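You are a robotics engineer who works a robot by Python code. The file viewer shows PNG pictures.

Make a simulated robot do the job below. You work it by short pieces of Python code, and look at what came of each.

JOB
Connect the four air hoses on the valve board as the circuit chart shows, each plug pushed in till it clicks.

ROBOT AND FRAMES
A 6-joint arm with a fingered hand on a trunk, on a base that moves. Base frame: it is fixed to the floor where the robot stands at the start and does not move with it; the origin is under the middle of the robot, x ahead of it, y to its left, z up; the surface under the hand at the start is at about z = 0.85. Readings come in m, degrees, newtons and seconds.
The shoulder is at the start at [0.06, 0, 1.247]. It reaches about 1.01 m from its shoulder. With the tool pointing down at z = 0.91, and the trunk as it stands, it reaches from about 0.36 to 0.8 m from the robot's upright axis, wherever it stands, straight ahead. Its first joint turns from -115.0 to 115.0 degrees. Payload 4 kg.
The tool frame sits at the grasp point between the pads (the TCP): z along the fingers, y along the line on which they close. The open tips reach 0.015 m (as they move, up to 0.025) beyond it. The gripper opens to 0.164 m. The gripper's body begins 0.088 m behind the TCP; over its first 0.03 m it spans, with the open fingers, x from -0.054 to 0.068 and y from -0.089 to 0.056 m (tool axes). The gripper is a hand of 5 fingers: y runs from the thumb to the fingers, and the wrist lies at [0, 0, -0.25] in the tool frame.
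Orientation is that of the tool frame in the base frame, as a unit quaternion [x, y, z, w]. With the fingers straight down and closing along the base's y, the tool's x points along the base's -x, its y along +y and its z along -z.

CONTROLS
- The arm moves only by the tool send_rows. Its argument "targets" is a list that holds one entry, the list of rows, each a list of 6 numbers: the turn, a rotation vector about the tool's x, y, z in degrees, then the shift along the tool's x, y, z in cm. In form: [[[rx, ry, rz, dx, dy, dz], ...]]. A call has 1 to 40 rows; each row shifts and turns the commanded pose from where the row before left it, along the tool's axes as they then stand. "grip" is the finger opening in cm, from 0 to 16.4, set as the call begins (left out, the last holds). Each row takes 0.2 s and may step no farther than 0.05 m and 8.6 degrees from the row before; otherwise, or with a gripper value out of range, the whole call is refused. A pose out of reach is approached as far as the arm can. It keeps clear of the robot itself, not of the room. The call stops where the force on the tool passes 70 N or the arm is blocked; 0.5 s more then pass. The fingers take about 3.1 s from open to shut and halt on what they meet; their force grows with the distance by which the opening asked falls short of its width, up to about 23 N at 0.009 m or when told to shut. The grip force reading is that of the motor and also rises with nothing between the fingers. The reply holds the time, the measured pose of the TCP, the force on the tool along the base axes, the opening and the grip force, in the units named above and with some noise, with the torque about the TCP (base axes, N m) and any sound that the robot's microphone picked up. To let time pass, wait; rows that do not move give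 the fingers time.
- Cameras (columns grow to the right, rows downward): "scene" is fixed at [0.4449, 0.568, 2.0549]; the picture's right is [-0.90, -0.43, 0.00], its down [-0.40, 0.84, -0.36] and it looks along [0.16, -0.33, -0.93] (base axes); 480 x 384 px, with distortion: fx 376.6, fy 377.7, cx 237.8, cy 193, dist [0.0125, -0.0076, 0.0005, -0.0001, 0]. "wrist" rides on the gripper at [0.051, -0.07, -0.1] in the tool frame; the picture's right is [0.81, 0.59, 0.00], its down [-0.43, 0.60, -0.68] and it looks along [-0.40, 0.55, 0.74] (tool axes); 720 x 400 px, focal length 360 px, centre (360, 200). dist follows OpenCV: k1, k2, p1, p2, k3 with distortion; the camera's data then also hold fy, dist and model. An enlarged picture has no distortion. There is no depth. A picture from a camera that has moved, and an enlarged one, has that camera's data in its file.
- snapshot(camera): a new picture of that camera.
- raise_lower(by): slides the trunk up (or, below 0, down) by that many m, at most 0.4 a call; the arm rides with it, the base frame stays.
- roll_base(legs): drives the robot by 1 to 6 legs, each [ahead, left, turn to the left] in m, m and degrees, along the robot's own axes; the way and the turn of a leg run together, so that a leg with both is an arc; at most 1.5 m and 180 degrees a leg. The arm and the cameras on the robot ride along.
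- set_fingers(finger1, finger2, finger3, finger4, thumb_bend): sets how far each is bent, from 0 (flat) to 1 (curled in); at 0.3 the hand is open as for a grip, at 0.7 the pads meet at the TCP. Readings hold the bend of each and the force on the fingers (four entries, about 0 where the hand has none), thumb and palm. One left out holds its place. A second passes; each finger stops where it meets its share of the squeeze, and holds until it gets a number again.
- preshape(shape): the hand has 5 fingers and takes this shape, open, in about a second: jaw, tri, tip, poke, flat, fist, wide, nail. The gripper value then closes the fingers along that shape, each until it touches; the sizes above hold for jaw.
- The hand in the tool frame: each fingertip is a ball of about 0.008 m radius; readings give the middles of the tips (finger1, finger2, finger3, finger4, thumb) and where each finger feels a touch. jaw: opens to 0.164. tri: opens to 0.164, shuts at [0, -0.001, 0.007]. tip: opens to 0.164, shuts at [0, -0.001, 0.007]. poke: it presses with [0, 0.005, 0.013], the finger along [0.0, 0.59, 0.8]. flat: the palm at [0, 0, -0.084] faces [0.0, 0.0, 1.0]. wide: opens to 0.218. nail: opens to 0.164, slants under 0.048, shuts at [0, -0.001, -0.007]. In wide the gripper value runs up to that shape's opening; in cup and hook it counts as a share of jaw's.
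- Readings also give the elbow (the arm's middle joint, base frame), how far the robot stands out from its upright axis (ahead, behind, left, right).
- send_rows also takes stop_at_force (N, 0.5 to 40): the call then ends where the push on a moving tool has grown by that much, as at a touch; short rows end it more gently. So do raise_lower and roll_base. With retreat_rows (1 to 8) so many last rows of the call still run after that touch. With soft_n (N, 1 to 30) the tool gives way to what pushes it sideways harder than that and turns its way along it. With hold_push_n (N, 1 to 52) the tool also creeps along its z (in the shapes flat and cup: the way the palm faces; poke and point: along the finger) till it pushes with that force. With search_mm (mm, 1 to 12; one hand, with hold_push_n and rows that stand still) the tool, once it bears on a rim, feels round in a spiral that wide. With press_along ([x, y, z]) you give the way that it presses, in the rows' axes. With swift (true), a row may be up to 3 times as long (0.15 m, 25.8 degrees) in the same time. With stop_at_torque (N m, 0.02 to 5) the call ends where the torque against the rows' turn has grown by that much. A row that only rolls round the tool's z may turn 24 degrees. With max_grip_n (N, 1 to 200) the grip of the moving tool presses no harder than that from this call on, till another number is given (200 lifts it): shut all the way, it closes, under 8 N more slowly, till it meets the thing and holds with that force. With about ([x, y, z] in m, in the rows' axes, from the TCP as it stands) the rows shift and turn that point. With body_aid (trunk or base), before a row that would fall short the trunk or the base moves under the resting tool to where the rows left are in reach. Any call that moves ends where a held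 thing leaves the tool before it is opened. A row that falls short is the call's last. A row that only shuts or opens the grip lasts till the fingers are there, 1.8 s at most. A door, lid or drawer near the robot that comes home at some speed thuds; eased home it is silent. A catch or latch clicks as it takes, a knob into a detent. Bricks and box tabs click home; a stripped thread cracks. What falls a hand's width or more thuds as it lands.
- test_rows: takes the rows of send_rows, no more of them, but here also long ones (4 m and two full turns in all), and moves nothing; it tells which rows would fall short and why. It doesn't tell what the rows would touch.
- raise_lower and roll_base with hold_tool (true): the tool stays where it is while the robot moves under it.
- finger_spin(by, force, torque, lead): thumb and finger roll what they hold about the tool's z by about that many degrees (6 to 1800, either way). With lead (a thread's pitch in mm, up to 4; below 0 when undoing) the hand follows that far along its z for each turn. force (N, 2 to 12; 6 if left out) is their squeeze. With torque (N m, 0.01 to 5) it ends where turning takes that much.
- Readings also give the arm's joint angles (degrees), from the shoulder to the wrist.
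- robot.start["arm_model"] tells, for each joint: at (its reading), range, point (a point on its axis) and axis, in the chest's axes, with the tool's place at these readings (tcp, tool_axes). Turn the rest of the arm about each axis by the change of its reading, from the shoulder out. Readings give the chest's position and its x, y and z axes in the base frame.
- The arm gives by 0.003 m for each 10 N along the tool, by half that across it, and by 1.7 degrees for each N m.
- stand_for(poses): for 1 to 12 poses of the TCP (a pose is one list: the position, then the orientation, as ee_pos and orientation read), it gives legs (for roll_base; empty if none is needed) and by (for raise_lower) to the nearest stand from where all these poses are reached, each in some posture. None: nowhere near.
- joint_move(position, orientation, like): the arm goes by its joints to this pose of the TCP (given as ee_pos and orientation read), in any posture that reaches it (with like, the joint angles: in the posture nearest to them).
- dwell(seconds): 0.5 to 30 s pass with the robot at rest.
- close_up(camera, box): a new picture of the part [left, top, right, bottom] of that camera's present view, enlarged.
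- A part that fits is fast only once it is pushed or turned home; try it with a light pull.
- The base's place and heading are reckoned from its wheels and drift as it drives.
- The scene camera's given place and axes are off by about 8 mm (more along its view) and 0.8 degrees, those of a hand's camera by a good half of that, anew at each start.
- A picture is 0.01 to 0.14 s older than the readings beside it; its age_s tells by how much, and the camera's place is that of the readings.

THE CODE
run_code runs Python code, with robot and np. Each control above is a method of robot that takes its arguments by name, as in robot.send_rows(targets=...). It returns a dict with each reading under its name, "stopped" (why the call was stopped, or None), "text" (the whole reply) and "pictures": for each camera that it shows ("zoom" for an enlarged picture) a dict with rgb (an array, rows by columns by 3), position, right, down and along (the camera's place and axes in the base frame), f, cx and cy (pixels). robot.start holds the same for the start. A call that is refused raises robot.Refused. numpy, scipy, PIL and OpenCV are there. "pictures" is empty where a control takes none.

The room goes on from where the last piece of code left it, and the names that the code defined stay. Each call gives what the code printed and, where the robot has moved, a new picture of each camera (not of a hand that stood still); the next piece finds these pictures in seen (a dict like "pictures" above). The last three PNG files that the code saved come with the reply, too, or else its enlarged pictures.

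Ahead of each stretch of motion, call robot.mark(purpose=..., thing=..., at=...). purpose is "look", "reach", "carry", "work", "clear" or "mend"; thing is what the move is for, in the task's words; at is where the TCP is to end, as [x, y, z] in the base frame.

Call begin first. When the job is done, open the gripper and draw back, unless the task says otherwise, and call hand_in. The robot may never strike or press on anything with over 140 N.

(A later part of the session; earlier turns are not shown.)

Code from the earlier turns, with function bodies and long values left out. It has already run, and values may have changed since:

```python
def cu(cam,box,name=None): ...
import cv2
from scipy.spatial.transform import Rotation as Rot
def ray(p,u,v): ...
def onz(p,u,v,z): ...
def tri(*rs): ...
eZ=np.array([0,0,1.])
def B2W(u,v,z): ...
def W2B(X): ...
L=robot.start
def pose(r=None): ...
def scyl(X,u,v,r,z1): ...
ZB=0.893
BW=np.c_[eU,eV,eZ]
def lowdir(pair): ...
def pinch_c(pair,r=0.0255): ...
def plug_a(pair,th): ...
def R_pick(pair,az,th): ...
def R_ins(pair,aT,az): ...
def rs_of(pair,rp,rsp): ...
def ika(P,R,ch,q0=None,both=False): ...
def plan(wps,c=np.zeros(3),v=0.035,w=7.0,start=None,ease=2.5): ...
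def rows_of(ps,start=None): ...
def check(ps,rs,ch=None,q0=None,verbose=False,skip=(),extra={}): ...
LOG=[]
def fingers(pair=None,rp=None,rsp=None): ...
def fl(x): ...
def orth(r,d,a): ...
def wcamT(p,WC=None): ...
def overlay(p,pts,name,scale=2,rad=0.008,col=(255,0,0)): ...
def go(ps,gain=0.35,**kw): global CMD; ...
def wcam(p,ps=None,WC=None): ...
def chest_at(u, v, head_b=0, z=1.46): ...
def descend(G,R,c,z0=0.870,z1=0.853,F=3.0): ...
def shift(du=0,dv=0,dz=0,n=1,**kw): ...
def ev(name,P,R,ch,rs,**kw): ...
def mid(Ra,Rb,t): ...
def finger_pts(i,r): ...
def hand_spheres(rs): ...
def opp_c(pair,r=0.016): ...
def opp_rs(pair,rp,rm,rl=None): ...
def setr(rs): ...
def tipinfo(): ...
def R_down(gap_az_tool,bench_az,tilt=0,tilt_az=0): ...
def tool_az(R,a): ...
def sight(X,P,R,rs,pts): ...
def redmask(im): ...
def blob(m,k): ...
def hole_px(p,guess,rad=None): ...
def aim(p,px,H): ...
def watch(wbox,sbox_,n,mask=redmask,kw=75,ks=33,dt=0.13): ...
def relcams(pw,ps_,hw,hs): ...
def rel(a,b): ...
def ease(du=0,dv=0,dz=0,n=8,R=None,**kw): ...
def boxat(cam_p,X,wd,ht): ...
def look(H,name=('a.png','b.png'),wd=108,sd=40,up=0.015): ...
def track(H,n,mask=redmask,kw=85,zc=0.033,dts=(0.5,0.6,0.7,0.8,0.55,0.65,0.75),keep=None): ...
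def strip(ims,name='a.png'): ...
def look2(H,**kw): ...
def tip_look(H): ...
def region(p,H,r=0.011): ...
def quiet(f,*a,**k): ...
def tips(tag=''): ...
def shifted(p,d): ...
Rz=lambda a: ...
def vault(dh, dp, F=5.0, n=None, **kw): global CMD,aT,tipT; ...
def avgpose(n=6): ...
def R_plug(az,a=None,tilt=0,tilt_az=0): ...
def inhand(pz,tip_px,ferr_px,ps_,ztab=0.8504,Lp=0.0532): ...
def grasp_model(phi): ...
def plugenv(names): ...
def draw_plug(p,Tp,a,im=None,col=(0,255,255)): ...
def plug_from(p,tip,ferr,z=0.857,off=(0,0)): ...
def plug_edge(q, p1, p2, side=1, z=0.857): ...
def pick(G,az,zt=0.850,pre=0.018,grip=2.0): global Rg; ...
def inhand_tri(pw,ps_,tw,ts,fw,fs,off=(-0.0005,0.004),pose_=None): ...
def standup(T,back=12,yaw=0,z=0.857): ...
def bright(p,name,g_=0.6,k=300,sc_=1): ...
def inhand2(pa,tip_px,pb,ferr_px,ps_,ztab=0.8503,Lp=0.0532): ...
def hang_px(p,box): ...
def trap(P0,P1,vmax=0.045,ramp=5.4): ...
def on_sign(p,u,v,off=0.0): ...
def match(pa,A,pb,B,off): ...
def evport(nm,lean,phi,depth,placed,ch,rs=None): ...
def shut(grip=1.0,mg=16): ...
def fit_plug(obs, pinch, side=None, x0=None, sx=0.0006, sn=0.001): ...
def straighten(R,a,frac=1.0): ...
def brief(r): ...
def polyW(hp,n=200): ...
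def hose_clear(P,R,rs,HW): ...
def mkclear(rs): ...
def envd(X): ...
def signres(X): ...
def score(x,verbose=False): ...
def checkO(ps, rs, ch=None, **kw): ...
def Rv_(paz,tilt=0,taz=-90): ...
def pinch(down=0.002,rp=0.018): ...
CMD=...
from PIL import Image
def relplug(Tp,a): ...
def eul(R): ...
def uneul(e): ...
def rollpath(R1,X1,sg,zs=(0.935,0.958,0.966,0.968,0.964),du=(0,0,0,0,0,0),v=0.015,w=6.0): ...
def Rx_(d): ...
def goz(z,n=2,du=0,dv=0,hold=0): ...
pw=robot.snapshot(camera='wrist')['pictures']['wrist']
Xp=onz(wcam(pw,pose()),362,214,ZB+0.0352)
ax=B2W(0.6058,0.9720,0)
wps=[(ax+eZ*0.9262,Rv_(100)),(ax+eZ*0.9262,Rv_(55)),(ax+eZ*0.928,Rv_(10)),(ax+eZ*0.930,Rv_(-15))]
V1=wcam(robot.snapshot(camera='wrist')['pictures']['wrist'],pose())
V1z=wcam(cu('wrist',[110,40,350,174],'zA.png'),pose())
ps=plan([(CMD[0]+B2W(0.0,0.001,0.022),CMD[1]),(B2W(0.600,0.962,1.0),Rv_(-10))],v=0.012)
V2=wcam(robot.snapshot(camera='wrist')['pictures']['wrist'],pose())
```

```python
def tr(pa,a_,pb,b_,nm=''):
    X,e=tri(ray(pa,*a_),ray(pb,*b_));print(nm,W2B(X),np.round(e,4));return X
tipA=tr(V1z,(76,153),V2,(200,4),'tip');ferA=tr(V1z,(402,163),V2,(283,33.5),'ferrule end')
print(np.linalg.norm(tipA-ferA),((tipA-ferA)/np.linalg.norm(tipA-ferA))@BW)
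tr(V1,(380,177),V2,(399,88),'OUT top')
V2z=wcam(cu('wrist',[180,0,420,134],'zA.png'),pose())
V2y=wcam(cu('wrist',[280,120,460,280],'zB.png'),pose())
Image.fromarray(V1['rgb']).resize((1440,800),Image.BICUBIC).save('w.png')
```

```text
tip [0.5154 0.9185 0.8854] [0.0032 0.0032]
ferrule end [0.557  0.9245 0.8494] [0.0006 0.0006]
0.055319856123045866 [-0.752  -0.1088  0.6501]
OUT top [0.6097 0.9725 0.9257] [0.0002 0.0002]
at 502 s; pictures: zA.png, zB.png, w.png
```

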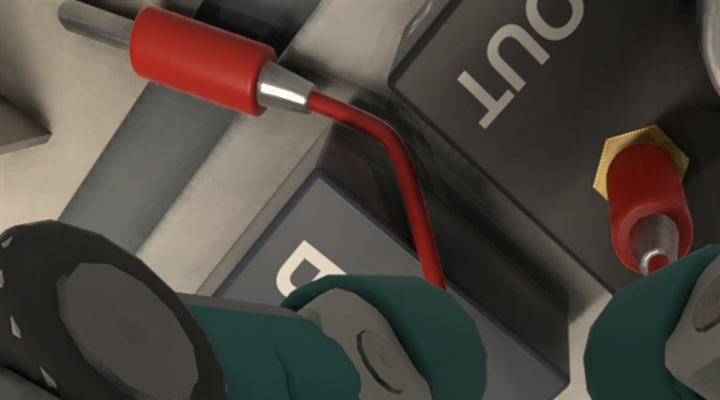

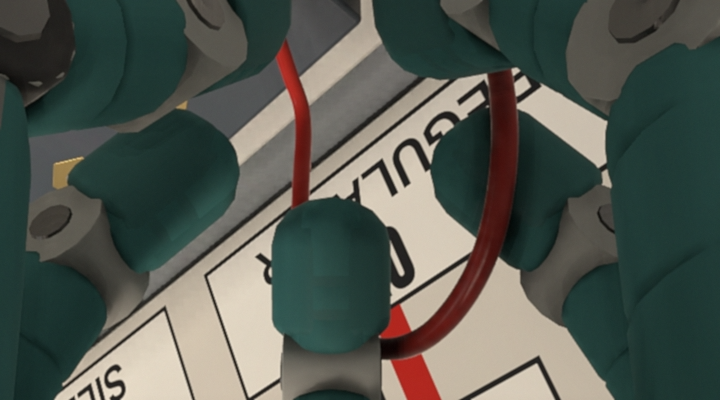

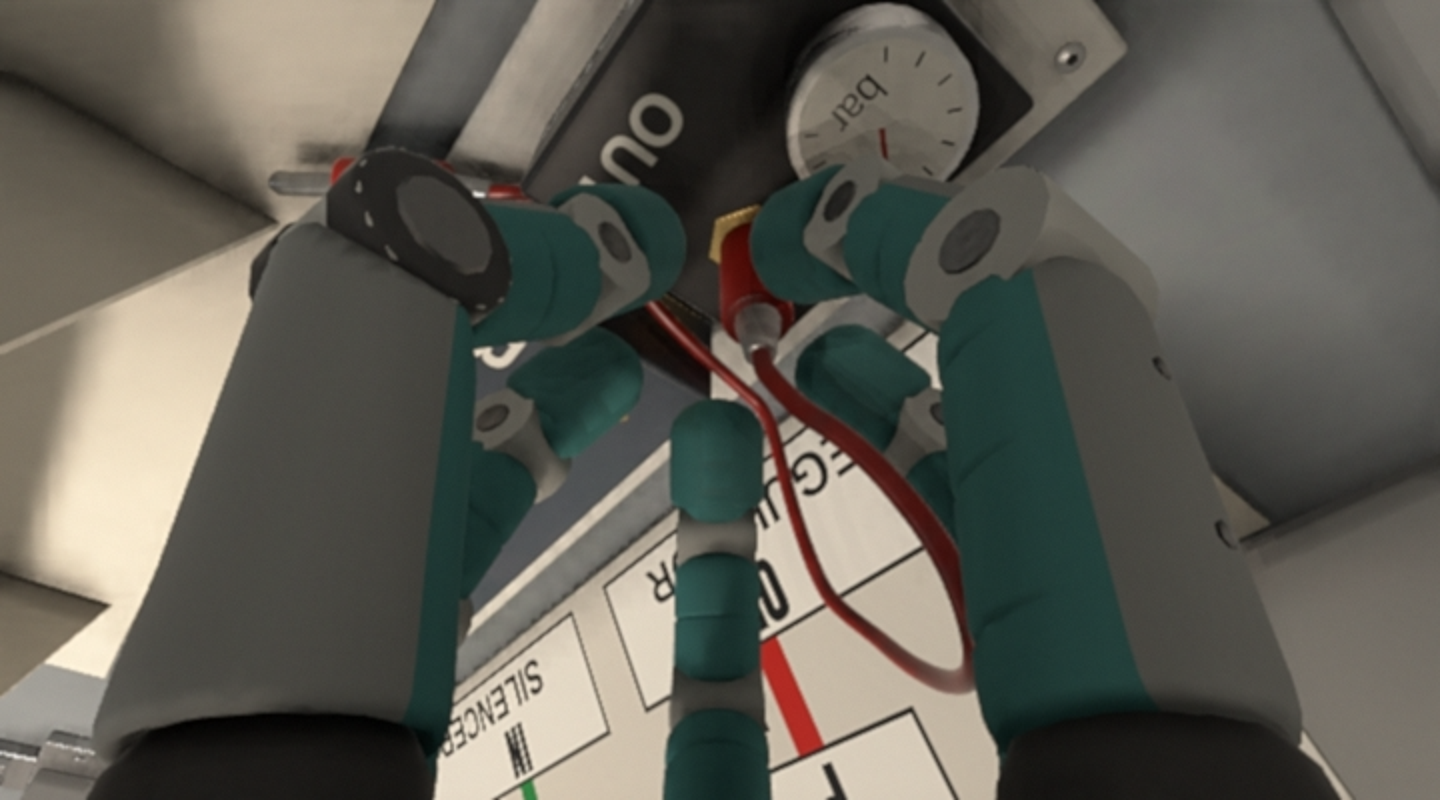

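```python
def widthpts(p,pts,d=0.0045,half=30):
    im=cv2.GaussianBlur(p['rgb'].astype(np.float32),(0,0),0.8);red=(im[...,0]-im[...,1])/(im[...,0]+im[...,1]+10)
    from scipy.ndimage import map_coordinates
    out=[]
    pts=np.array(pts,float)
    for i,c_ in enumerate(pts):
        t=pts[min(i+1,len(pts)-1)]-pts[max(i-1,0)];t/=np.linalg.norm(t);n=np.array([-t[1],t[0]])
        s=np.arange(-half,half,0.25);v=np.mean([map_coordinates(red,((c_+t*k)[None]+s[:,None]*n).T[::-1],order=1) for k in (-2,0,2)],0)
        m=v>0.5*(v.max()+np.median(np.r_[v[:10],v[-10:]]));k=np.argmax(v);a=k;b=k
        while a>0 and m[a-1]: a-=1
        while b<len(m)-1 and m[b+1]: b+=1
        o,d1=ray(p,*(c_+n*s[a]));_,d2=ray(p,*(c_+n*s[b]));ang=np.arccos(d1@d2/np.linalg.norm(d1)/np.linalg.norm(d2))
        dm=(d1+d2);dm/=np.linalg.norm(dm);X=o+dm*d/ang;out.append(X);print(np.round(c_),round(s[b]-s[a],1),round(d/ang,3),W2B(X))
    return out
print('plug body');widthpts(V2z,[(170,52),(200,62),(230,73)],d=0.0139,half=60)
print('OUT body');widthpts(V2z,[(645,170),(648,190)],d=0.0139,half=60)
print('hose');widthpts(V2z,[(322,104),(350,115),(375,127)]);widthpts(V2z,[(400,160),(413,200),(424,240),(431,272)])
widthpts(V2y,[(287,62),(295,85)],half=18);widthpts(V2y,[(303,125),(302,160),(300,190)],half=18)
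widthpts(V2y,[(395,348),(420,340),(450,315),(477,270),(495,215),(504,150),(502,90)],half=24);
```

```text
plug body
[170.  52.] 69.2 0.267 [0.5289 0.9147 0.8556]
[200.  62.] 69.0 0.265 [0.5346 0.9177 0.8564]
[230.  73.] 69.0 0.262 [0.5404 0.921  0.8581]
OUT body
[645. 170.] 69.0 0.236 [0.611  0.9721 0.8813]
[648. 190.] 74.2 0.218 [0.6083 0.9739 0.8993]
hose
[322. 104.] 17.5 0.326 [0.5632 0.9063 0.7966]
[350. 115.] 17.0 0.332 [0.5711 0.907  0.7908]
[375. 127.] 17.5 0.319 [0.5766 0.9134 0.8029]
[400. 160.] 17.5 0.301 [0.5839 0.9185 0.8217]
[413. 200.] 18.0 0.288 [0.59   0.9181 0.8362]
[424. 240.] 20.5 0.25 [0.5899 0.9272 0.8745]
[431. 272.] 19.5 0.261 [0.5979 0.9201 0.8677]
[287.  62.] 15.2 0.269 [0.6309 0.9001 0.878 ]
[295.  85.] 14.2 0.287 [0.6429 0.8897 0.8672]
[303. 125.] 13.8 0.296 [0.6555 0.8801 0.8672]
[302. 160.] 14.0 0.29 [0.659  0.8764 0.879 ]
[300. 190.] 14.2 0.285 [0.6614 0.8735 0.8893]
[395. 348.] 9.0 0.468 [0.8199 0.7724 0.8196]
[420. 340.] 17.8 0.236 [0.6808 0.9013 0.9543]
[450. 315.] 21.0 0.199 [0.6606 0.9269 0.9734]
[477. 270.] 8.8 0.479 [0.8332 0.8219 0.7792]
[495. 215.] 27.8 0.151 [0.6282 0.9632 0.9936]
[504. 150.] 27.0 0.156 [0.6261 0.9685 0.983 ]
[502.  90.] 22.0 0.192 [0.6392 0.9632 0.9475]
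at 502 s; pictures: none, as the robot has not moved
```

```python
for i,r in enumerate(LOG[:68]):
    t=np.array(r['fingertips']);R=Rot.from_quat(r['orientation']).as_matrix()
    print(i,r['t'],W2B(np.array(r['ee_pos'])),'tilt',round(np.degrees(np.arccos(-R[2,2]))),np.round(np.hypot(t[:,0],t[:,1])*1000),r['finger forces'][:5],r.get('shape'),r.get('heard') or '')
```

```text
0 3.2 [0.5102 0.0849 1.1929] tilt 0 [32. 32. 32. 32. 32.] [0.1, 0.1, 0.0, 0.0, 0.0] fingers 
1 8.8 [ 0.7199 -0.1176  0.9156] tilt 6 [32. 32. 32. 32. 32.] [0.0, 0.0, 0.0, 0.0, 0.0] fingers 
2 10.0 [ 0.7275 -0.1157  0.8799] tilt 6 [32. 32. 32. 32. 32.] [0.0, 0.0, 0.0, 0.0, 0.0] fingers 
3 12.1 [ 0.7273 -0.1147  0.8678] tilt 6 [32. 32. 32. 32. 33.] [0.1, 0.0, 0.0, 0.1, 0.6] fingers 
4 13.3 [ 0.7271 -0.1152  0.8697] tilt 6 [32. 32. 32. 23. 24.] [0.0, 0.0, 0.1, 0.5, 3.1] fingers 
5 17.0 [ 0.7277 -0.1148  0.8712] tilt 6 [32. 32. 32. 16. 20.] [0.0, 0.0, 0.0, 8.6, 12.0] fingers 
6 19.0 [ 0.787  -0.105   0.8813] tilt 6 [32. 32. 32.  9. 22.] [0.0, 0.0, 0.0, 6.5, 6.3] fingers 
7 20.9 [ 0.7902 -0.1202  0.8741] tilt 6 [32. 32. 32.  9. 21.] [0.0, 0.0, 0.0, 5.2, 3.8] fingers 
8 22.0 [ 0.7889 -0.1202  0.8731] tilt 6 [32. 32. 32. 30. 36.] [0.0, 0.0, 0.0, 0.0, 0.0] fingers 
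9 25.9 [ 0.773  -0.1114  0.904 ] tilt 50 [32. 32. 32. 33. 35.] [0.0, 0.0, 0.0, 0.0, 0.1] fingers 
10 26.7 [ 0.7731 -0.1112  0.904 ] tilt 50 [21. 22. 22. 28. 28.] [0.0, 0.0, 0.1, 0.0, 0.0] fingers 
11 29.8 [ 0.7758 -0.1121  0.8816] tilt 50 [21. 22. 22. 28. 28.] [0.0, 0.0, 0.0, 2.2, 0.1] fingers 
12 31.1 [ 0.7758 -0.1122  0.8823] tilt 50 [21. 22. 22. 21. 11.] [0.0, 0.0, 0.0, 0.0, 4.4] fingers 
13 32.8 [ 0.7757 -0.1127  0.8846] tilt 50 [21. 22. 22. 35. 34.] [0.0, 0.0, 0.0, 5.0, 3.2] fingers 
14 33.9 [ 0.7767 -0.1105  0.8917] tilt 50 [21. 22. 22. 33. 37.] [0.0, 0.0, 0.1, 0.0, 0.0] fingers 
15 34.8 [ 0.7767 -0.1102  0.8915] tilt 50 [24. 24. 29. 28. 24.] [0.0, 0.0, 0.1, 0.1, 0.0] fingers 
16 37.5 [ 0.7768 -0.1087  0.9066] tilt 45 [24. 24. 29. 28. 24.] [0.0, 0.0, 0.0, 0.1, 0.0] fingers 
17 40.4 [ 0.7834 -0.1109  0.8796] tilt 44 [24. 24. 29. 28. 24.] [0.0, 0.0, 2.0, 2.4, 0.0] fingers 
18 41.7 [ 0.7814 -0.1099  0.8794] tilt 44 [24. 24. 26. 27. 24.] [0.1, 0.0, 0.0, 0.4, 0.0] fingers 
19 42.8 [ 0.7821 -0.1114  0.8776] tilt 44 [24. 24. 24. 24. 24.] [0.1, 0.0, 0.3, 0.3, 0.0] fingers 
20 43.9 [ 0.7821 -0.1114  0.8774] tilt 44 [24. 24. 22. 22. 24.] [0.0, 0.0, 3.8, 3.8, 0.1] fingers 
21 45.2 [ 0.782  -0.11    0.8727] tilt 45 [24. 24. 18. 18. 24.] [0.0, 0.0, 4.0, 3.9, 0.0] fingers 
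22 47.4 [ 0.7617 -0.1138  0.9633] tilt 44 [24. 24. 26. 25. 24.] [0.0, 0.1, 3.4, 3.6, 0.0] fingers 
23 50.9 [ 0.5791 -0.1618  1.2177] tilt 22 [24. 24. 23. 21. 24.] [0.1, 0.0, 0.0, 0.1, 0.0] fingers thud
24 54.4 [ 0.5789 -0.162   1.2177] tilt 22 [26. 28. 10. 12. 34.] [0.1, 0.0, 0.1, 0.0, 0.0] fingers 
25 55.7 [ 0.5789 -0.162   1.2177] tilt 22 [26. 28. 33. 41. 43.] [0.0, 0.0, 0.1, 0.0, 0.0] fingers 
26 58.0 [ 0.5789 -0.162   1.2177] tilt 22 [26. 28. 33. 31. 20.] [0.0, 0.1, 0.1, 0.0, 0.0] fingers 
27 63.5 [ 0.7092 -0.144   0.8955] tilt 30 [26. 28. 20. 30. 20.] [0.0, 0.0, 0.1, 0.0, 0.0] fingers 
28 67.0 [ 0.702  -0.1637  0.8629] tilt 28 [26. 28. 20. 30. 20.] [0.0, 0.0, 0.8, 0.1, 0.1] fingers 
29 68.7 [ 0.7031 -0.1685  0.8639] tilt 31 [26. 28. 20. 30. 20.] [0.2, 0.0, 0.1, 0.1, 0.0] fingers 
30 70.1 [ 0.7049 -0.1669  0.8652] tilt 31 [26. 28. 19. 30.  5.] [0.0, 0.0, 8.5, 0.0, 3.5] fingers 
31 72.0 [ 0.7029 -0.16    0.8805] tilt 31 [26. 28. 12. 30.  2.] [0.0, 0.0, 0.0, 0.0, 0.1] fingers 
32 73.5 [ 0.7075 -0.126   0.9312] tilt 29 [26. 28. 12. 30.  2.] [0.0, 0.0, 0.0, 0.0, 0.0] fingers 
33 74.7 [ 0.7074 -0.1259  0.931 ] tilt 29 [11. 12. 29. 19. 21.] [0.1, 0.0, 0.0, 0.0, 0.0] fingers 
34 78.4 [ 0.6209 -0.0133  0.9204] tilt 0 [18. 25. 26. 19. 21.] [0.0, 0.0, 0.0, 0.0, 0.0] fingers 
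35 81.1 [ 0.6218 -0.0127  0.8746] tilt 0 [18. 27. 26. 19. 21.] [0.0, 0.2, 0.1, 0.1, 0.0] fingers 
36 82.3 [ 0.6214 -0.0127  0.8752] tilt 0 [11. 12. 12. 10. 10.] [0.1, 0.0, 0.0, 0.0, 0.0] fingers 
37 85.1 [ 0.6392 -0.085   0.9998] tilt 0 [11. 11. 12. 10. 10.] [0.0, 0.0, 0.0, 0.0, 0.1] fingers 
38 96.2 [0.5993 0.0401 1.2288] tilt 0 [11. 11. 12. 10. 10.] [0.1, 0.0, 0.0, 0.1, 0.0] fingers 
39 105.3 [0.5995 0.9271 1.134 ] tilt 12 [11. 11. 12. 10. 10.] [0.0, 0.1, 0.0, 0.0, 0.1] fingers 
40 117.7 [0.5946 0.9338 1.1104] tilt 12 [11. 11. 12. 10. 10.] [0.0, 0.0, 0.1, 0.0, 0.0] fingers 
41 120.8 [0.5943 0.9336 1.1021] tilt 12 [11. 11. 12. 10. 10.] [0.1, 0.1, 0.0, 0.0, 0.1] fingers 
42 123.3 [0.5928 0.9332 1.1059] tilt 12 [11. 11. 12. 10. 10.] [0.0, 0.0, 0.1, 0.0, 0.1] fingers 
43 157.0 [0.5935 0.9381 1.1033] tilt 12 [11. 11. 12. 10. 10.] [0.0, 0.0, 0.0, 0.1, 0.0] fingers 
44 158.6 [0.5973 0.9414 1.1042] tilt 12 [11. 11. 12. 10. 10.] [0.0, 0.1, 0.0, 0.0, 0.0] fingers 
45 160.4 [0.6027 0.9465 1.1022] tilt 12 [11. 11. 12. 10. 10.] [0.1, 0.0, 0.1, 0.0, 0.1] fingers 
46 161.7 [0.6057 0.9505 1.1042] tilt 12 [11. 11. 12. 10. 10.] [0.1, 0.1, 0.0, 0.1, 0.0] fingers 
47 163.0 [0.6063 0.9542 1.1027] tilt 12 [11. 11. 12. 10. 10.] [0.0, 0.0, 0.1, 0.0, 0.0] fingers 
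48 164.1 [0.6108 0.9567 1.1027] tilt 12 [11. 11. 12. 10. 10.] [0.1, 0.0, 0.0, 0.0, 0.1] fingers 
49 166.6 [0.6108 0.9579 1.1032] tilt 12 [11. 11. 12. 10. 10.] [0.0, 0.1, 0.0, 0.1, 0.0] fingers 
50 167.9 [0.6145 0.9579 1.1023] tilt 12 [11. 11. 12. 10. 10.] [0.0, 0.1, 0.1, 0.0, 0.0] fingers 
51 169.0 [0.6168 0.9601 1.102 ] tilt 12 [11. 11. 12. 10. 10.] [0.0, 0.0, 0.0, 0.0, 0.0] fingers 
52 169.8 [0.6156 0.9615 1.1011] tilt 12 [11. 11. 12. 10. 10.] [0.0, 0.1, 0.0, 0.1, 0.0] fingers 
53 170.7 [0.6185 0.9633 1.1044] tilt 12 [11. 11. 12. 10. 10.] [0.0, 0.1, 0.0, 0.0, 0.0] fingers 
54 171.8 [0.6207 0.9643 1.102 ] tilt 12 [11. 11. 12. 10. 10.] [0.1, 0.1, 0.0, 0.0, 0.0] fingers 
55 174.2 [0.621  0.9654 1.102 ] tilt 12 [11. 11. 12. 10. 10.] [0.0, 0.0, 0.1, 0.0, 0.0] fingers 
56 174.8 [0.6193 0.9662 1.1031] tilt 12 [11. 11. 12. 10. 10.] [0.0, 0.0, 0.1, 0.1, 0.1] fingers 
57 175.2 [0.6192 0.9665 1.1046] tilt 12 [11. 11. 12. 10. 10.] [0.1, 0.0, 0.1, 0.0, 0.0] fingers 
58 175.7 [0.6192 0.9668 1.1056] tilt 12 [11. 11. 12. 10. 10.] [0.1, 0.0, 0.0, 0.1, 0.0] fingers 
59 176.0 [0.6191 0.9669 1.1055] tilt 12 [11. 11. 12. 10. 10.] [0.1, 0.0, 0.0, 0.1, 0.0] fingers 
60 178.6 [0.5883 0.9337 1.1027] tilt 12 [11. 11. 12. 10. 10.] [0.0, 0.0, 0.0, 0.0, 0.1] fingers 
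61 180.0 [0.5891 0.9336 1.1043] tilt 12 [11. 11. 12. 10. 10.] [0.0, 0.1, 0.1, 0.1, 0.0] fingers 
62 186.9 [0.6567 0.4695 1.0889] tilt 0 [11. 11. 12. 10. 10.] [0.0, 0.1, 0.1, 0.1, 0.0] fingers 
63 195.8 [0.6578 0.2504 0.8746] tilt 0 [11. 11. 10.  9. 10.] [0.0, 0.1, 0.0, 0.0, 0.0] fingers 
64 197.1 [0.6577 0.2504 0.8746] tilt 0 [21. 30. 29. 21. 20.] [0.0, 0.0, 0.0, 0.1, 0.0] fingers 
65 198.8 [0.6558 0.2507 0.9242] tilt 0 [21. 36. 37. 21. 20.] [0.0, 0.0, 0.0, 0.0, 0.1] fingers 
66 201.6 [0.7105 0.4112 0.905 ] tilt 45 [27. 27. 27. 27.  0.] [0.1, 0.0, 0.0, 0.0, 0.0] poke 
67 202.7 [0.711  0.4107 0.9356] tilt 45 [27. 27. 27. 27.  0.] [0.0, 0.0, 0.0, 0.0, 0.0] poke
at 502 s; pictures: none, as the robot has not moved
```

```python
ps=plan([(B2W(0.606,0.955,1.022),Rv_(-10)),(B2W(0.615,0.945,1.045),Rv_(0))],v=0.012);checkO(ps,[0.033]*5,skip=('table',))
robot.mark(purpose='reach',thing='red hose near its free plug',at=[float(x) for x in B2W(0.65,0.91,0.96)])
r=go(ps,grip=5.0)
V3=wcam(robot.snapshot(camera='wrist')['pictures']['wrist'],pose());Image.fromarray(V3['rgb']).resize((1440,800),Image.BICUBIC).save('w.png')
```

```text
7 rows; qmin [-31.  64.  69.   0.  41.  51.] qmax [-29.  70.  73.   0.  43.  62.] maxstep [0. 1. 1. 0. 0. 4.] end [-29.  64.  73.   0.  43.  51.] 
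    [(52, 'lwall', 'cam', 0), (55, 'bsign', 'palm', 0), (62, 'rib2', 'f5prox', 5), (79, 'gauge', 'f1tip', 0), (94, 'blocks', 'f3tip', 0)]
t 503.5 stopped None B [0.6139 0.9439 1.0457] F [-1.0, 0.0, -0.2] T [0.01, -0.01, 0.0] q [-28.7, 63.5, 0.0, 73.9, -0.2, 42.4, 51.1]
  bend [0.58, 0.58, 0.58, 0.58, 0.58] ff [0.0, 0.0, 0.0, 0.0, 0.1, 0.0] gap 0.0497 gf 0.0 {}
  meas-cmd mm [-1.1 -1.1  0.7] deg [ 0.03 -0.16 -0.22]
at 504 s; pictures: scene, wrist, w.png
```

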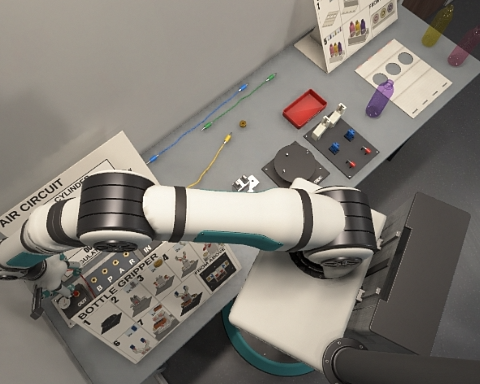

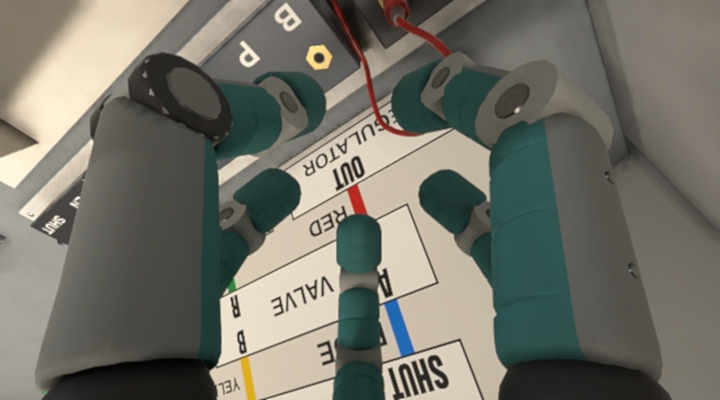

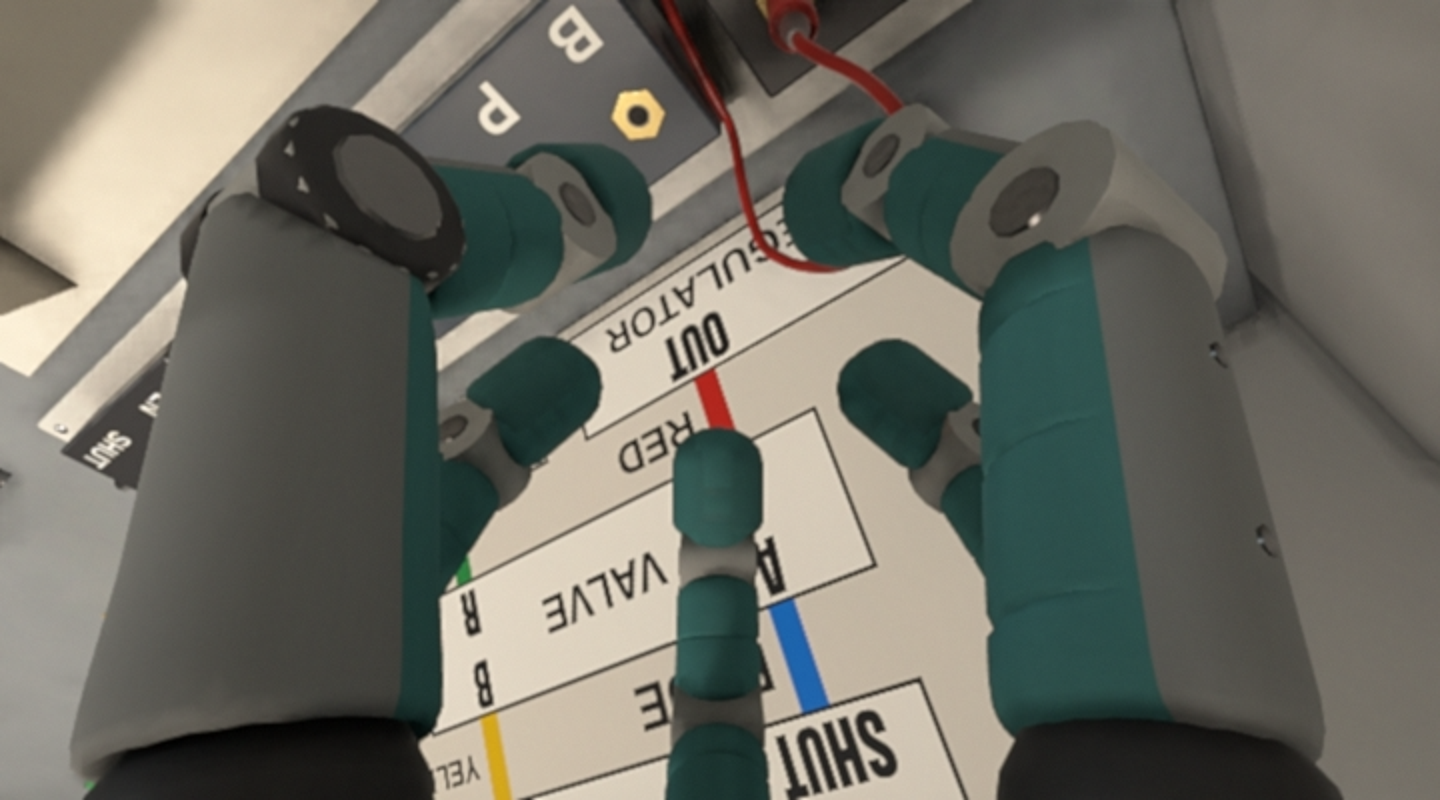

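```python
V3z=wcam(cu('wrist',[290,0,530,140],'zA.png'),pose())
pS=cu('scene',[15,235,115,315],'zS.png')
print(V3z['f'])
```

```text
1029.6
at 504 s; pictures: zA.png, zS.png
```

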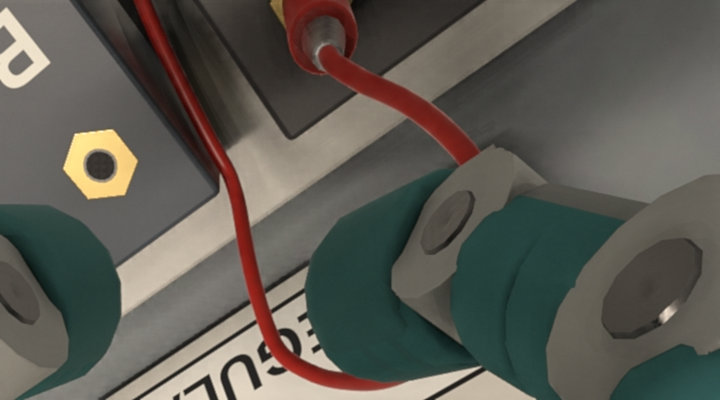

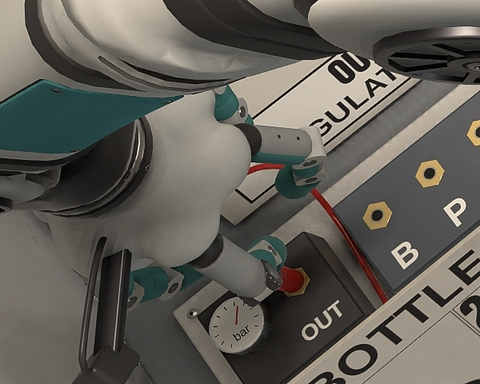

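```python
def curve3(pa,A,pb,B,n=60):
    B=np.array(B,float);t=np.linspace(0,len(B)-1,n*len(B));Bd=np.c_[np.interp(t,range(len(B)),B[:,0]),np.interp(t,range(len(B)),B[:,1])]
    rb=[ray(pb,*b) for b in Bd];out=[]
    for a_ in A:
        ra=ray(pa,*a_);res=[tri(ra,x) for x in rb];e=np.array([np.max(x[1]) for x in res]);i=e.argmin();out.append(res[i][0]);print(a_,np.round(Bd[i]),W2B(res[i][0]),round(e[i]*1000,1))
    return np.array(out)
Ss=shifted(pS,(-0.0042,0.0055))
print('B hole: wrist',W2B(onz(V3z,100,165,ZB)),'scene',W2B(onz(Ss,377,215,ZB)))
HW=curve3(V3z,[(146,10),(185,95),(228,175),(243,240),(258,300),(285,355),(330,380),(380,385)],Ss,[(386,302),(370,277),(354,252),(337,220),(316,192),(298,175),(280,168),(262,168),(249,171)])
widthpts(V3z,[(243,240),(258,300),(270,333)],d=0.0039,half=18);widthpts(V3z,[(300,368),(330,380),(360,385)],d=0.0039,half=18);widthpts(V3z,[(345,72),(380,90),(420,112),(455,142)],d=0.0039,half=24);
```

```text
B hole: wrist [0.6073 0.913  0.893 ] scene [0.6076 0.9121 0.893 ]
(146, 10) [366. 270.] [0.5901 0.9402 0.8749] 0.0
(185, 95) [349. 242.] [0.6095 0.9373 0.8809] 0.0
(228, 175) [332. 213.] [0.6311 0.9347 0.883 ] 0.1
(243, 240) [317. 194.] [0.6415 0.9317 0.8989] 0.1
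(258, 300) [301. 178.] [0.6494 0.9302 0.9167] 0.0
(285, 355) [279. 168.] [0.6555 0.9329 0.9367] 0.0
(330, 380) [253. 170.] [0.6584 0.9419 0.9523] 0.0
(380, 385) [249. 171.] [0.6664 0.9475 0.9451] 3.7
[243. 240.] 13.5 0.314 [0.6561 0.9228 0.8624]
[258. 300.] 14.2 0.293 [0.6623 0.9223 0.8884]
[270. 333.] 13.8 0.302 [0.6744 0.9182 0.885 ]
[300. 368.] 14.2 0.295 [0.6825 0.9225 0.897 ]
[330. 380.] 14.2 0.295 [0.6892 0.928  0.8994]
[360. 385.] 11.5 0.365 [0.7308 0.9199 0.8419]
[345.  72.] 21.0 0.238 [0.6155 0.9754 0.921 ]
[380.  90.] 20.8 0.24 [0.6229 0.9794 0.9208]
[420. 112.] 21.8 0.228 [0.6263 0.9847 0.9349]
[455. 142.] 23.0 0.213 [0.6287 0.988  0.9513]
at 504 s; pictures: none, as the robot has not moved
```

```python
ps=plan([(B2W(0.630,0.935,1.04),Rv_(45)),(B2W(0.646,0.926,1.012),Rv_(88))],v=0.012);checkO(ps,[0.033]*5,skip=('table',))
r=go(ps)
V4=wcam(robot.snapshot(camera='wrist')['pictures']['wrist'],pose());Image.fromarray(V4['rgb']).resize((1440,800),Image.BICUBIC).save('w.png')
V4z=wcam(cu('wrist',[240,40,500,240],'zA.png'),pose())
```

```text
15 rows; qmin [-29.  64.  68.  -0.  42. -41.] qmax [-25.  69.  74.   0.  43.  51.] maxstep [0. 1. 1. 0. 0. 7.] end [-25.  69.  68.   0.  42. -41.] 
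    [(43, 'bsign', 'cam', 4), (50, 'rib2', 'cam', 7), (58, 'air', 'f4mid', 14), (83, 'lwall', 'cam', 0), (98, 'gauge', 'f2tip', 14)]
t 506.8 stopped None B [0.6456 0.9262 1.0111] F [0.2, 0.1, -0.1] T [-0.01, 0.0, 0.01] q [-25.4, 68.8, 0.0, 68.9, 0.1, 42.3, -40.6]
  bend [0.58, 0.58, 0.58, 0.58, 0.58] ff [0.0, 0.1, 0.0, 0.0, 0.0, 0.1] gap 0.0497 gf 0.0 {}
  meas-cmd mm [-0.4  0.2 -0.9] deg [-0.13  0.09  0.02]
at 507 s; pictures: scene, wrist, w.png, zA.png
```

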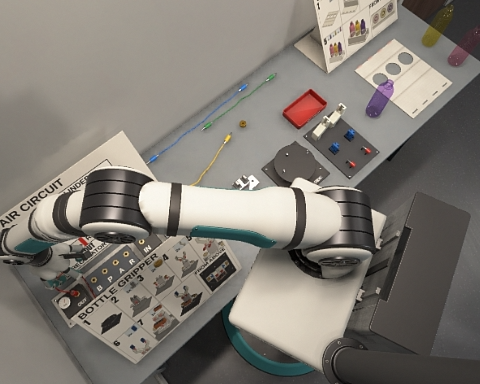

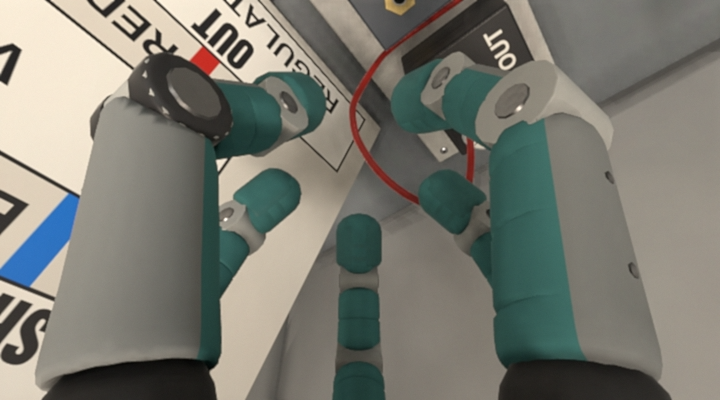

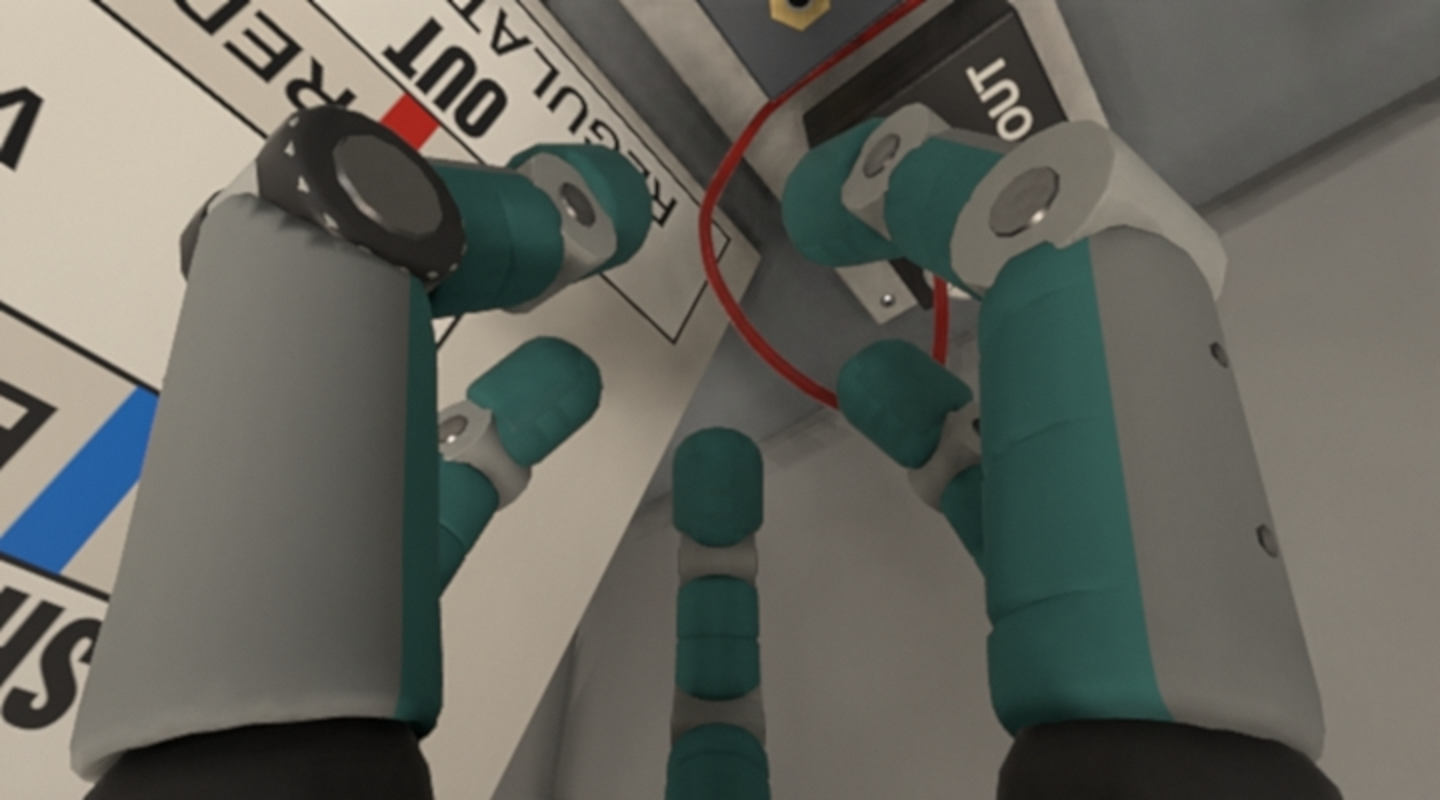

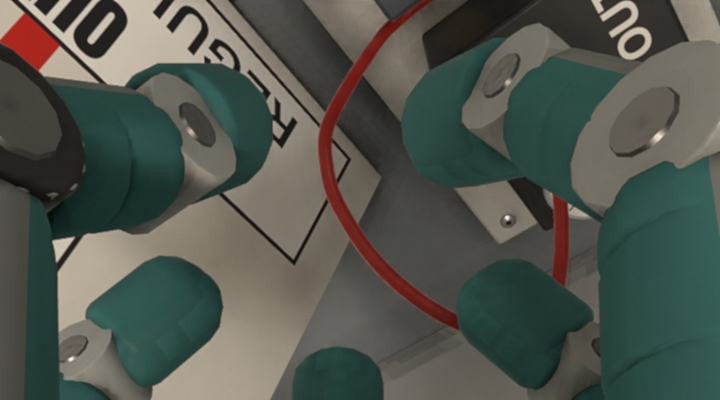

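```python
A4=[(385,28),(355,75),(330,122),(325,160),(335,200),(355,238),(385,272),(420,303),(455,322)]
HWa=curve3(V4z,A4,V3z,[(228,175),(243,240),(258,300),(285,355),(330,380),(380,385),(420,378),(460,360),(490,325),(505,280)])
HWb=curve3(V4z,[(560,200),(561,240),(559,280)],V3z,[(325,55),(345,72),(380,90),(420,112),(455,142),(480,175),(500,220)])
widthpts(V4z,A4,d=0.0036,half=16);widthpts(V4z,[(560,205),(561,240),(559,275)],d=0.0036,half=16);
```

```text
(385, 28) [232. 193.] [0.6343 0.9337 0.8868] 0.0
(355, 75) [251. 271.] [0.6447 0.9315 0.9105] 0.0
(330, 122) [275. 334.] [0.6538 0.9316 0.9282] 0.0
(325, 160) [301. 364.] [0.6583 0.9352 0.9391] 0.0
(335, 200) [330. 380.] [0.6596 0.9413 0.9502] 0.0
(355, 238) [362. 383.] [0.6589 0.949  0.9595] 0.0
(385, 272) [381. 385.] [0.654  0.9548 0.9716] 0.0
(420, 303) [396. 382.] [0.648  0.9599 0.983 ] 0.0
(455, 322) [387. 384.] [0.6403 0.9608 0.9941] 0.0
(560, 200) [374.  87.] [0.6128 0.9804 0.947 ] 0.0
(561, 240) [415. 109.] [0.6171 0.9851 0.9566] 0.0
(559, 280) [454. 141.] [0.6218 0.9884 0.9667] 0.0
[385.  28.] 10.5 0.27 [0.6387 0.9434 0.8606]
[355.  75.] 12.8 0.217 [0.6439 0.9301 0.914 ]
[330. 122.] 12.2 0.221 [0.6579 0.936  0.9164]
[325. 160.] 12.0 0.222 [0.6649 0.9433 0.9211]
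[335. 200.] 12.8 0.207 [0.6636 0.9467 0.9397]
[355. 238.] 13.2 0.198 [0.6611 0.953  0.9527]
[385. 272.] 13.5 0.194 [0.6581 0.9614 0.9619]
[420. 303.] 13.8 0.191 [0.653  0.9698 0.97  ]
[455. 322.] 10.0 0.263 [0.6694 1.0233 0.922 ]
[560. 205.] 12.8 0.225 [0.6152 0.9922 0.9331]
[561. 240.] 13.8 0.207 [0.6177 0.9881 0.9528]
[559. 275.] 13.8 0.206 [0.6224 0.9932 0.9595]
at 507 s; pictures: none, as the robot has not moved
```

```python
Rt=Rv_(83)
ps=plan([(B2W(0.654,0.931,0.985),Rv_(84)),(B2W(0.6575,0.9345,0.947),Rt)],v=0.012);checkO(ps,[0.031]*5,skip=('table',))
r=go(ps,grip=4.6)
pz=cu('wrist',[240,60,500,400],'z0.png')
```

```text
8 rows; qmin [-25.  69.  57.   0.  42. -41.] qmax [-25.  80.  69.   0.  43. -36.] maxstep [0. 2. 2. 0. 0. 1.] end [-25.  80.  57.   0.  43. -36.] 
    [(19, 'air', 'f4mid', 7), (38, 'blocks', 'f1tip', 7), (46, 'gauge', 'f2tip', 7), (84, 'bsign', 'cam', 0), (92, 'rib2', 'cam', 7)]
t 508.7 stopped None B [0.6566 0.9333 0.9482] F [-0.1, 0.7, 0.4] T [0.02, 0.02, 0.03] q [-25.2, 79.7, 0.0, 57.6, -0.1, 42.6, -36.0]
  bend [0.59, 0.59, 0.59, 0.59, 0.59] ff [0.1, 0.0, 0.0, 0.1, 0.0, 0.0] gap 0.0447 gf 0.0 {}
  meas-cmd mm [-0.9 -1.2  1.2] deg [-0.11 -0.02  0.18]
at 509 s; pictures: scene, wrist, z0.png
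```

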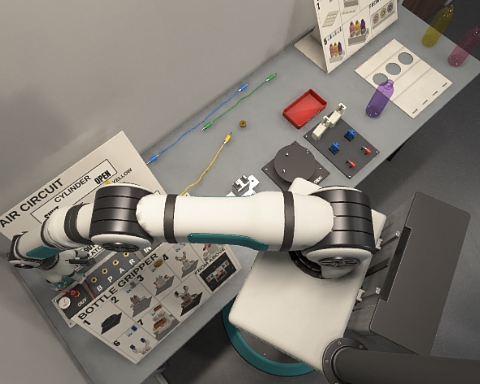

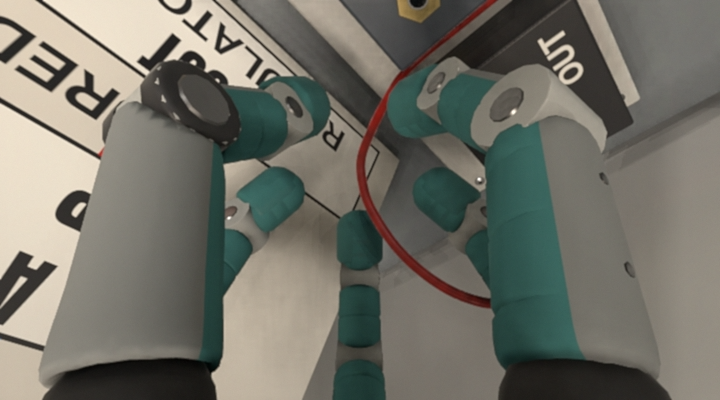

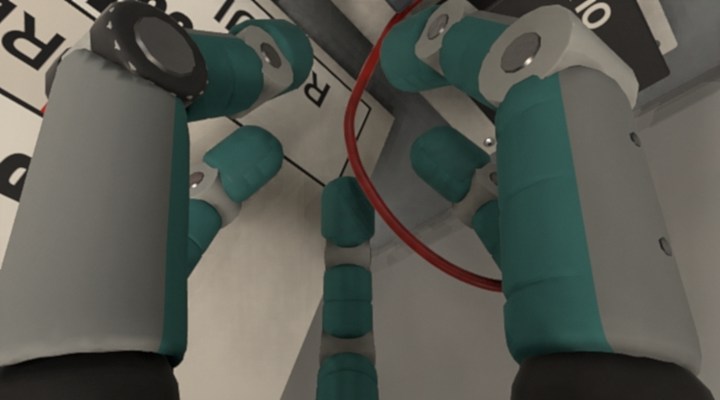

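```python
r=go([tuple(CMD)]*5,grip=0.8,gain=0);tips()
pz=cu('wrist',[240,60,500,400],'z0.png')
```

```text
t 510.5 stopped None B [0.6566 0.9332 0.9483] F [0.6, -1.0, -0.9] T [0.02, -0.02, -0.01] q [-25.2, 79.7, 0.0, 57.7, -0.1, 42.5, -36.0]
  bend [0.68, 0.67, 0.68, 0.68, 0.68] ff [0.0, 0.0, 0.1, 0.0, 0.1, 0.0] gap 0.0079 gf 0.1 {}
  meas-cmd mm [-0.6 -0.9  0.9] deg [0.04 0.01 0.12]
  r [12.4 12.9 11.7 12.5 12.4] az [ 109.   37.  -32. -108.  180.] z [7.1 7.3 7.1 6.9 6.7]
    pair [0.6501 0.9444 0.941 ] [0.6639 0.9423 0.9412] sep 14.0
at 511 s; pictures: scene, wrist, z0.png
```

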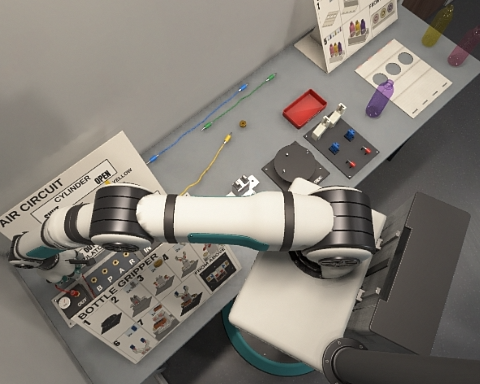

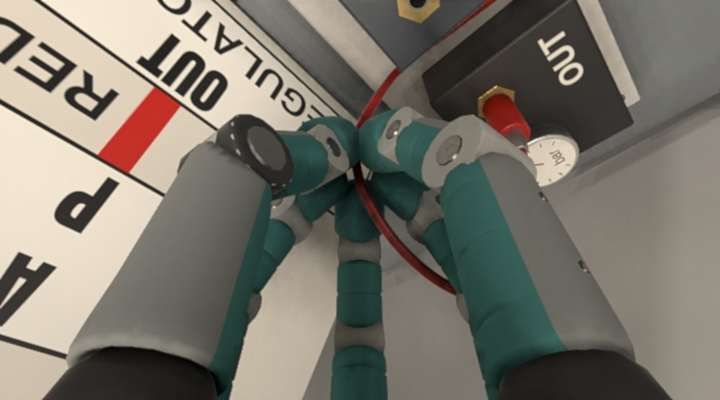

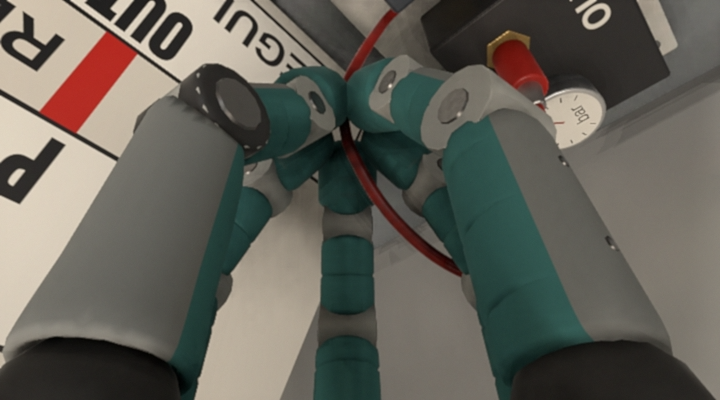

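```python
ps=plan([(B2W(0.642,0.922,0.975),Rv_(88)),(B2W(0.610,0.905,1.025),Rv_(90)),(B2W(0.598,0.895,1.075),Rv_(88))],v=0.012);checkO(ps,[0.012]*5,skip=('table',))
robot.mark(purpose='carry',thing='red hose second plug to valve P',at=[float(x) for x in ps[-1][0]])
r=go(ps,stop_at_force=5);print(np.array(L['ft_force'])@BW)
pz=cu('wrist',[200,0,520,300],'z0.png')
```

```text
15 rows; qmin [-27.  54.  58.  -0.  37. -41.] qmax [-25.  80.  88.   0.  43. -36.] maxstep [0. 2. 3. 0. 1. 2.] end [-27.  54.  88.   0.  38. -39.] 
    [(31, 'air', 'f4prox', 0), (44, 'blocks', 'f1tip', 0), (52, 'bsign', 'f1prox', 13), (63, 'gauge', 'f2tip', 0), (64, 'rib2', 'f1prox', 11)]
t 516.9 stopped None B [0.5983 0.8941 1.0748] F [0.9, -0.1, 0.3] T [-0.02, 0.01, 0.02] q [-26.7, 54.0, 0.0, 88.2, 0.0, 37.5, -39.1]
  bend [0.67, 0.68, 0.68, 0.67, 0.68] ff [0.0, 0.0, 0.0, 0.1, 0.1, 0.0] gap 0.0087 gf 0.1 {}
  meas-cmd mm [ 0.3 -0.9 -0.2] deg [ 0.04 -0.23 -0.2 ]
[0.8692 0.2538 0.3   ]
at 517 s; pictures: scene, wrist, z0.png
```

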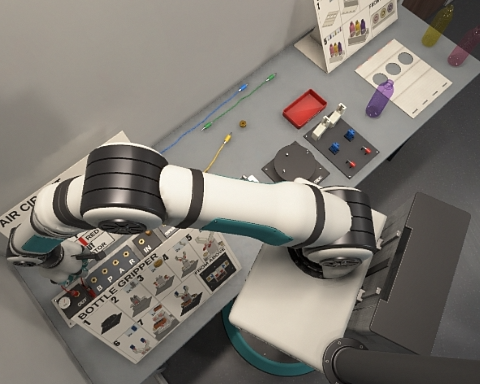

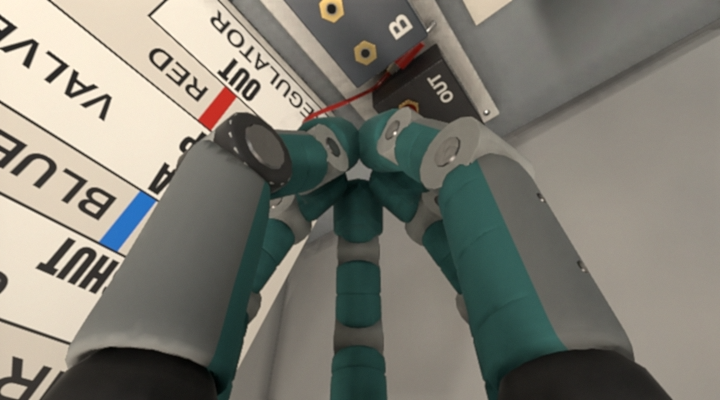

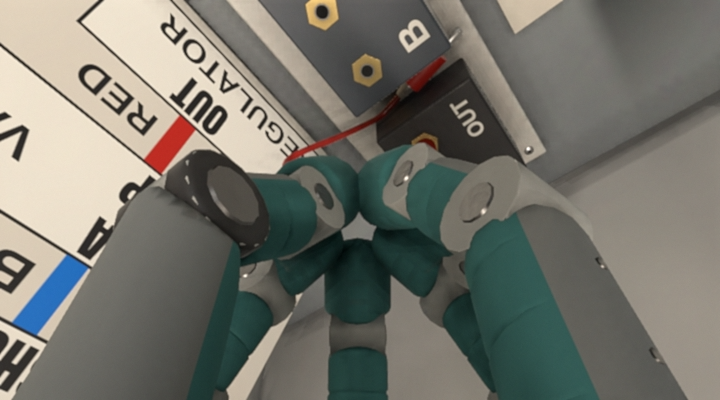

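```python
V5z=wcam(cu('wrist',[280,10,480,140],'zA.png'),pose())
pS=cu('scene',[15,235,115,315],'zS.png')
```

```text
at 517 s; pictures: zA.png, zS.png
```

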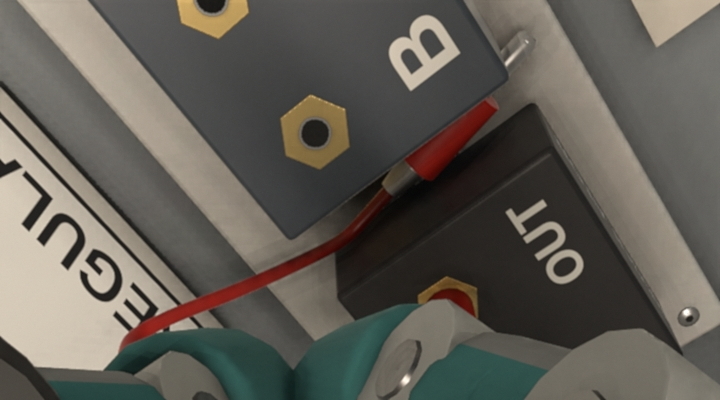

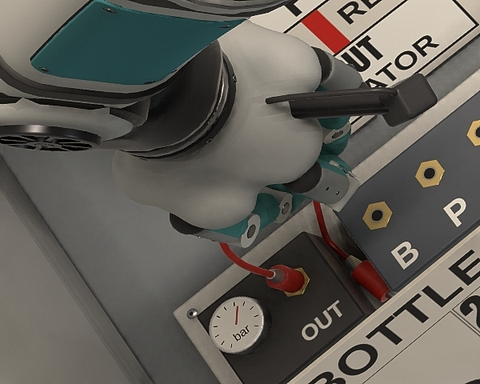

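```python
Ss=shifted(pS,(-0.0042,0.0055))
print('B hole: wrist',W2B(onz(V5z,315,132,ZB)),'scene',W2B(onz(Ss,377,215,ZB)))
tr(V5z,(391,187),Ss,(348,261),'ferrule end')
HWa=curve3(V5z,[(372,210),(350,235),(320,253),(285,269),(250,284)],Ss,[(348,261),(335,248),(325,237),(320,220),(316,203),(313,185)])
widthpts(V5z,[(320,253),(285,269),(250,284),(210,302),(170,319),(140,333)],d=0.0036,half=18);
for px in [(508,78),(290,238),(548,150),(340,300)]: print('corner',W2B(onz(V5z,*px,0.892)))
```

```text
B hole: wrist [0.6084 0.9124 0.893 ] scene [0.6076 0.9121 0.893 ]
ferrule end [0.608  0.9487 0.8594] [0.0003 0.0003]
(372, 210) [338. 251.] [0.615  0.9485 0.8663] 0.0
(350, 235) [327. 240.] [0.623  0.9482 0.8726] 0.0
(320, 253) [321. 224.] [0.631  0.9442 0.8801] 0.0
(285, 269) [317. 206.] [0.6386 0.938  0.8903] 0.0
(250, 284) [314. 188.] [0.6447 0.9307 0.9026] 0.0
[320. 253.] 10.5 0.41 [0.6519 0.9728 0.808 ]
[285. 269.] 11.5 0.373 [0.6539 0.9562 0.8435]
[250. 284.] 13.2 0.323 [0.6492 0.9355 0.8903]
[210. 302.] 14.2 0.3 [0.6523 0.9239 0.9133]
[170. 319.] 13.2 0.323 [0.6714 0.9269 0.8964]
[140. 333.] 12.5 0.342 [0.6879 0.93   0.8828]
corner [0.5634 0.9315 0.892 ]
corner [0.6313 0.931  0.892 ]
corner [0.5645 0.9531 0.892 ]
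corner [0.6317 0.9543 0.892 ]
at 517 s; pictures: none, as the robot has not moved
```

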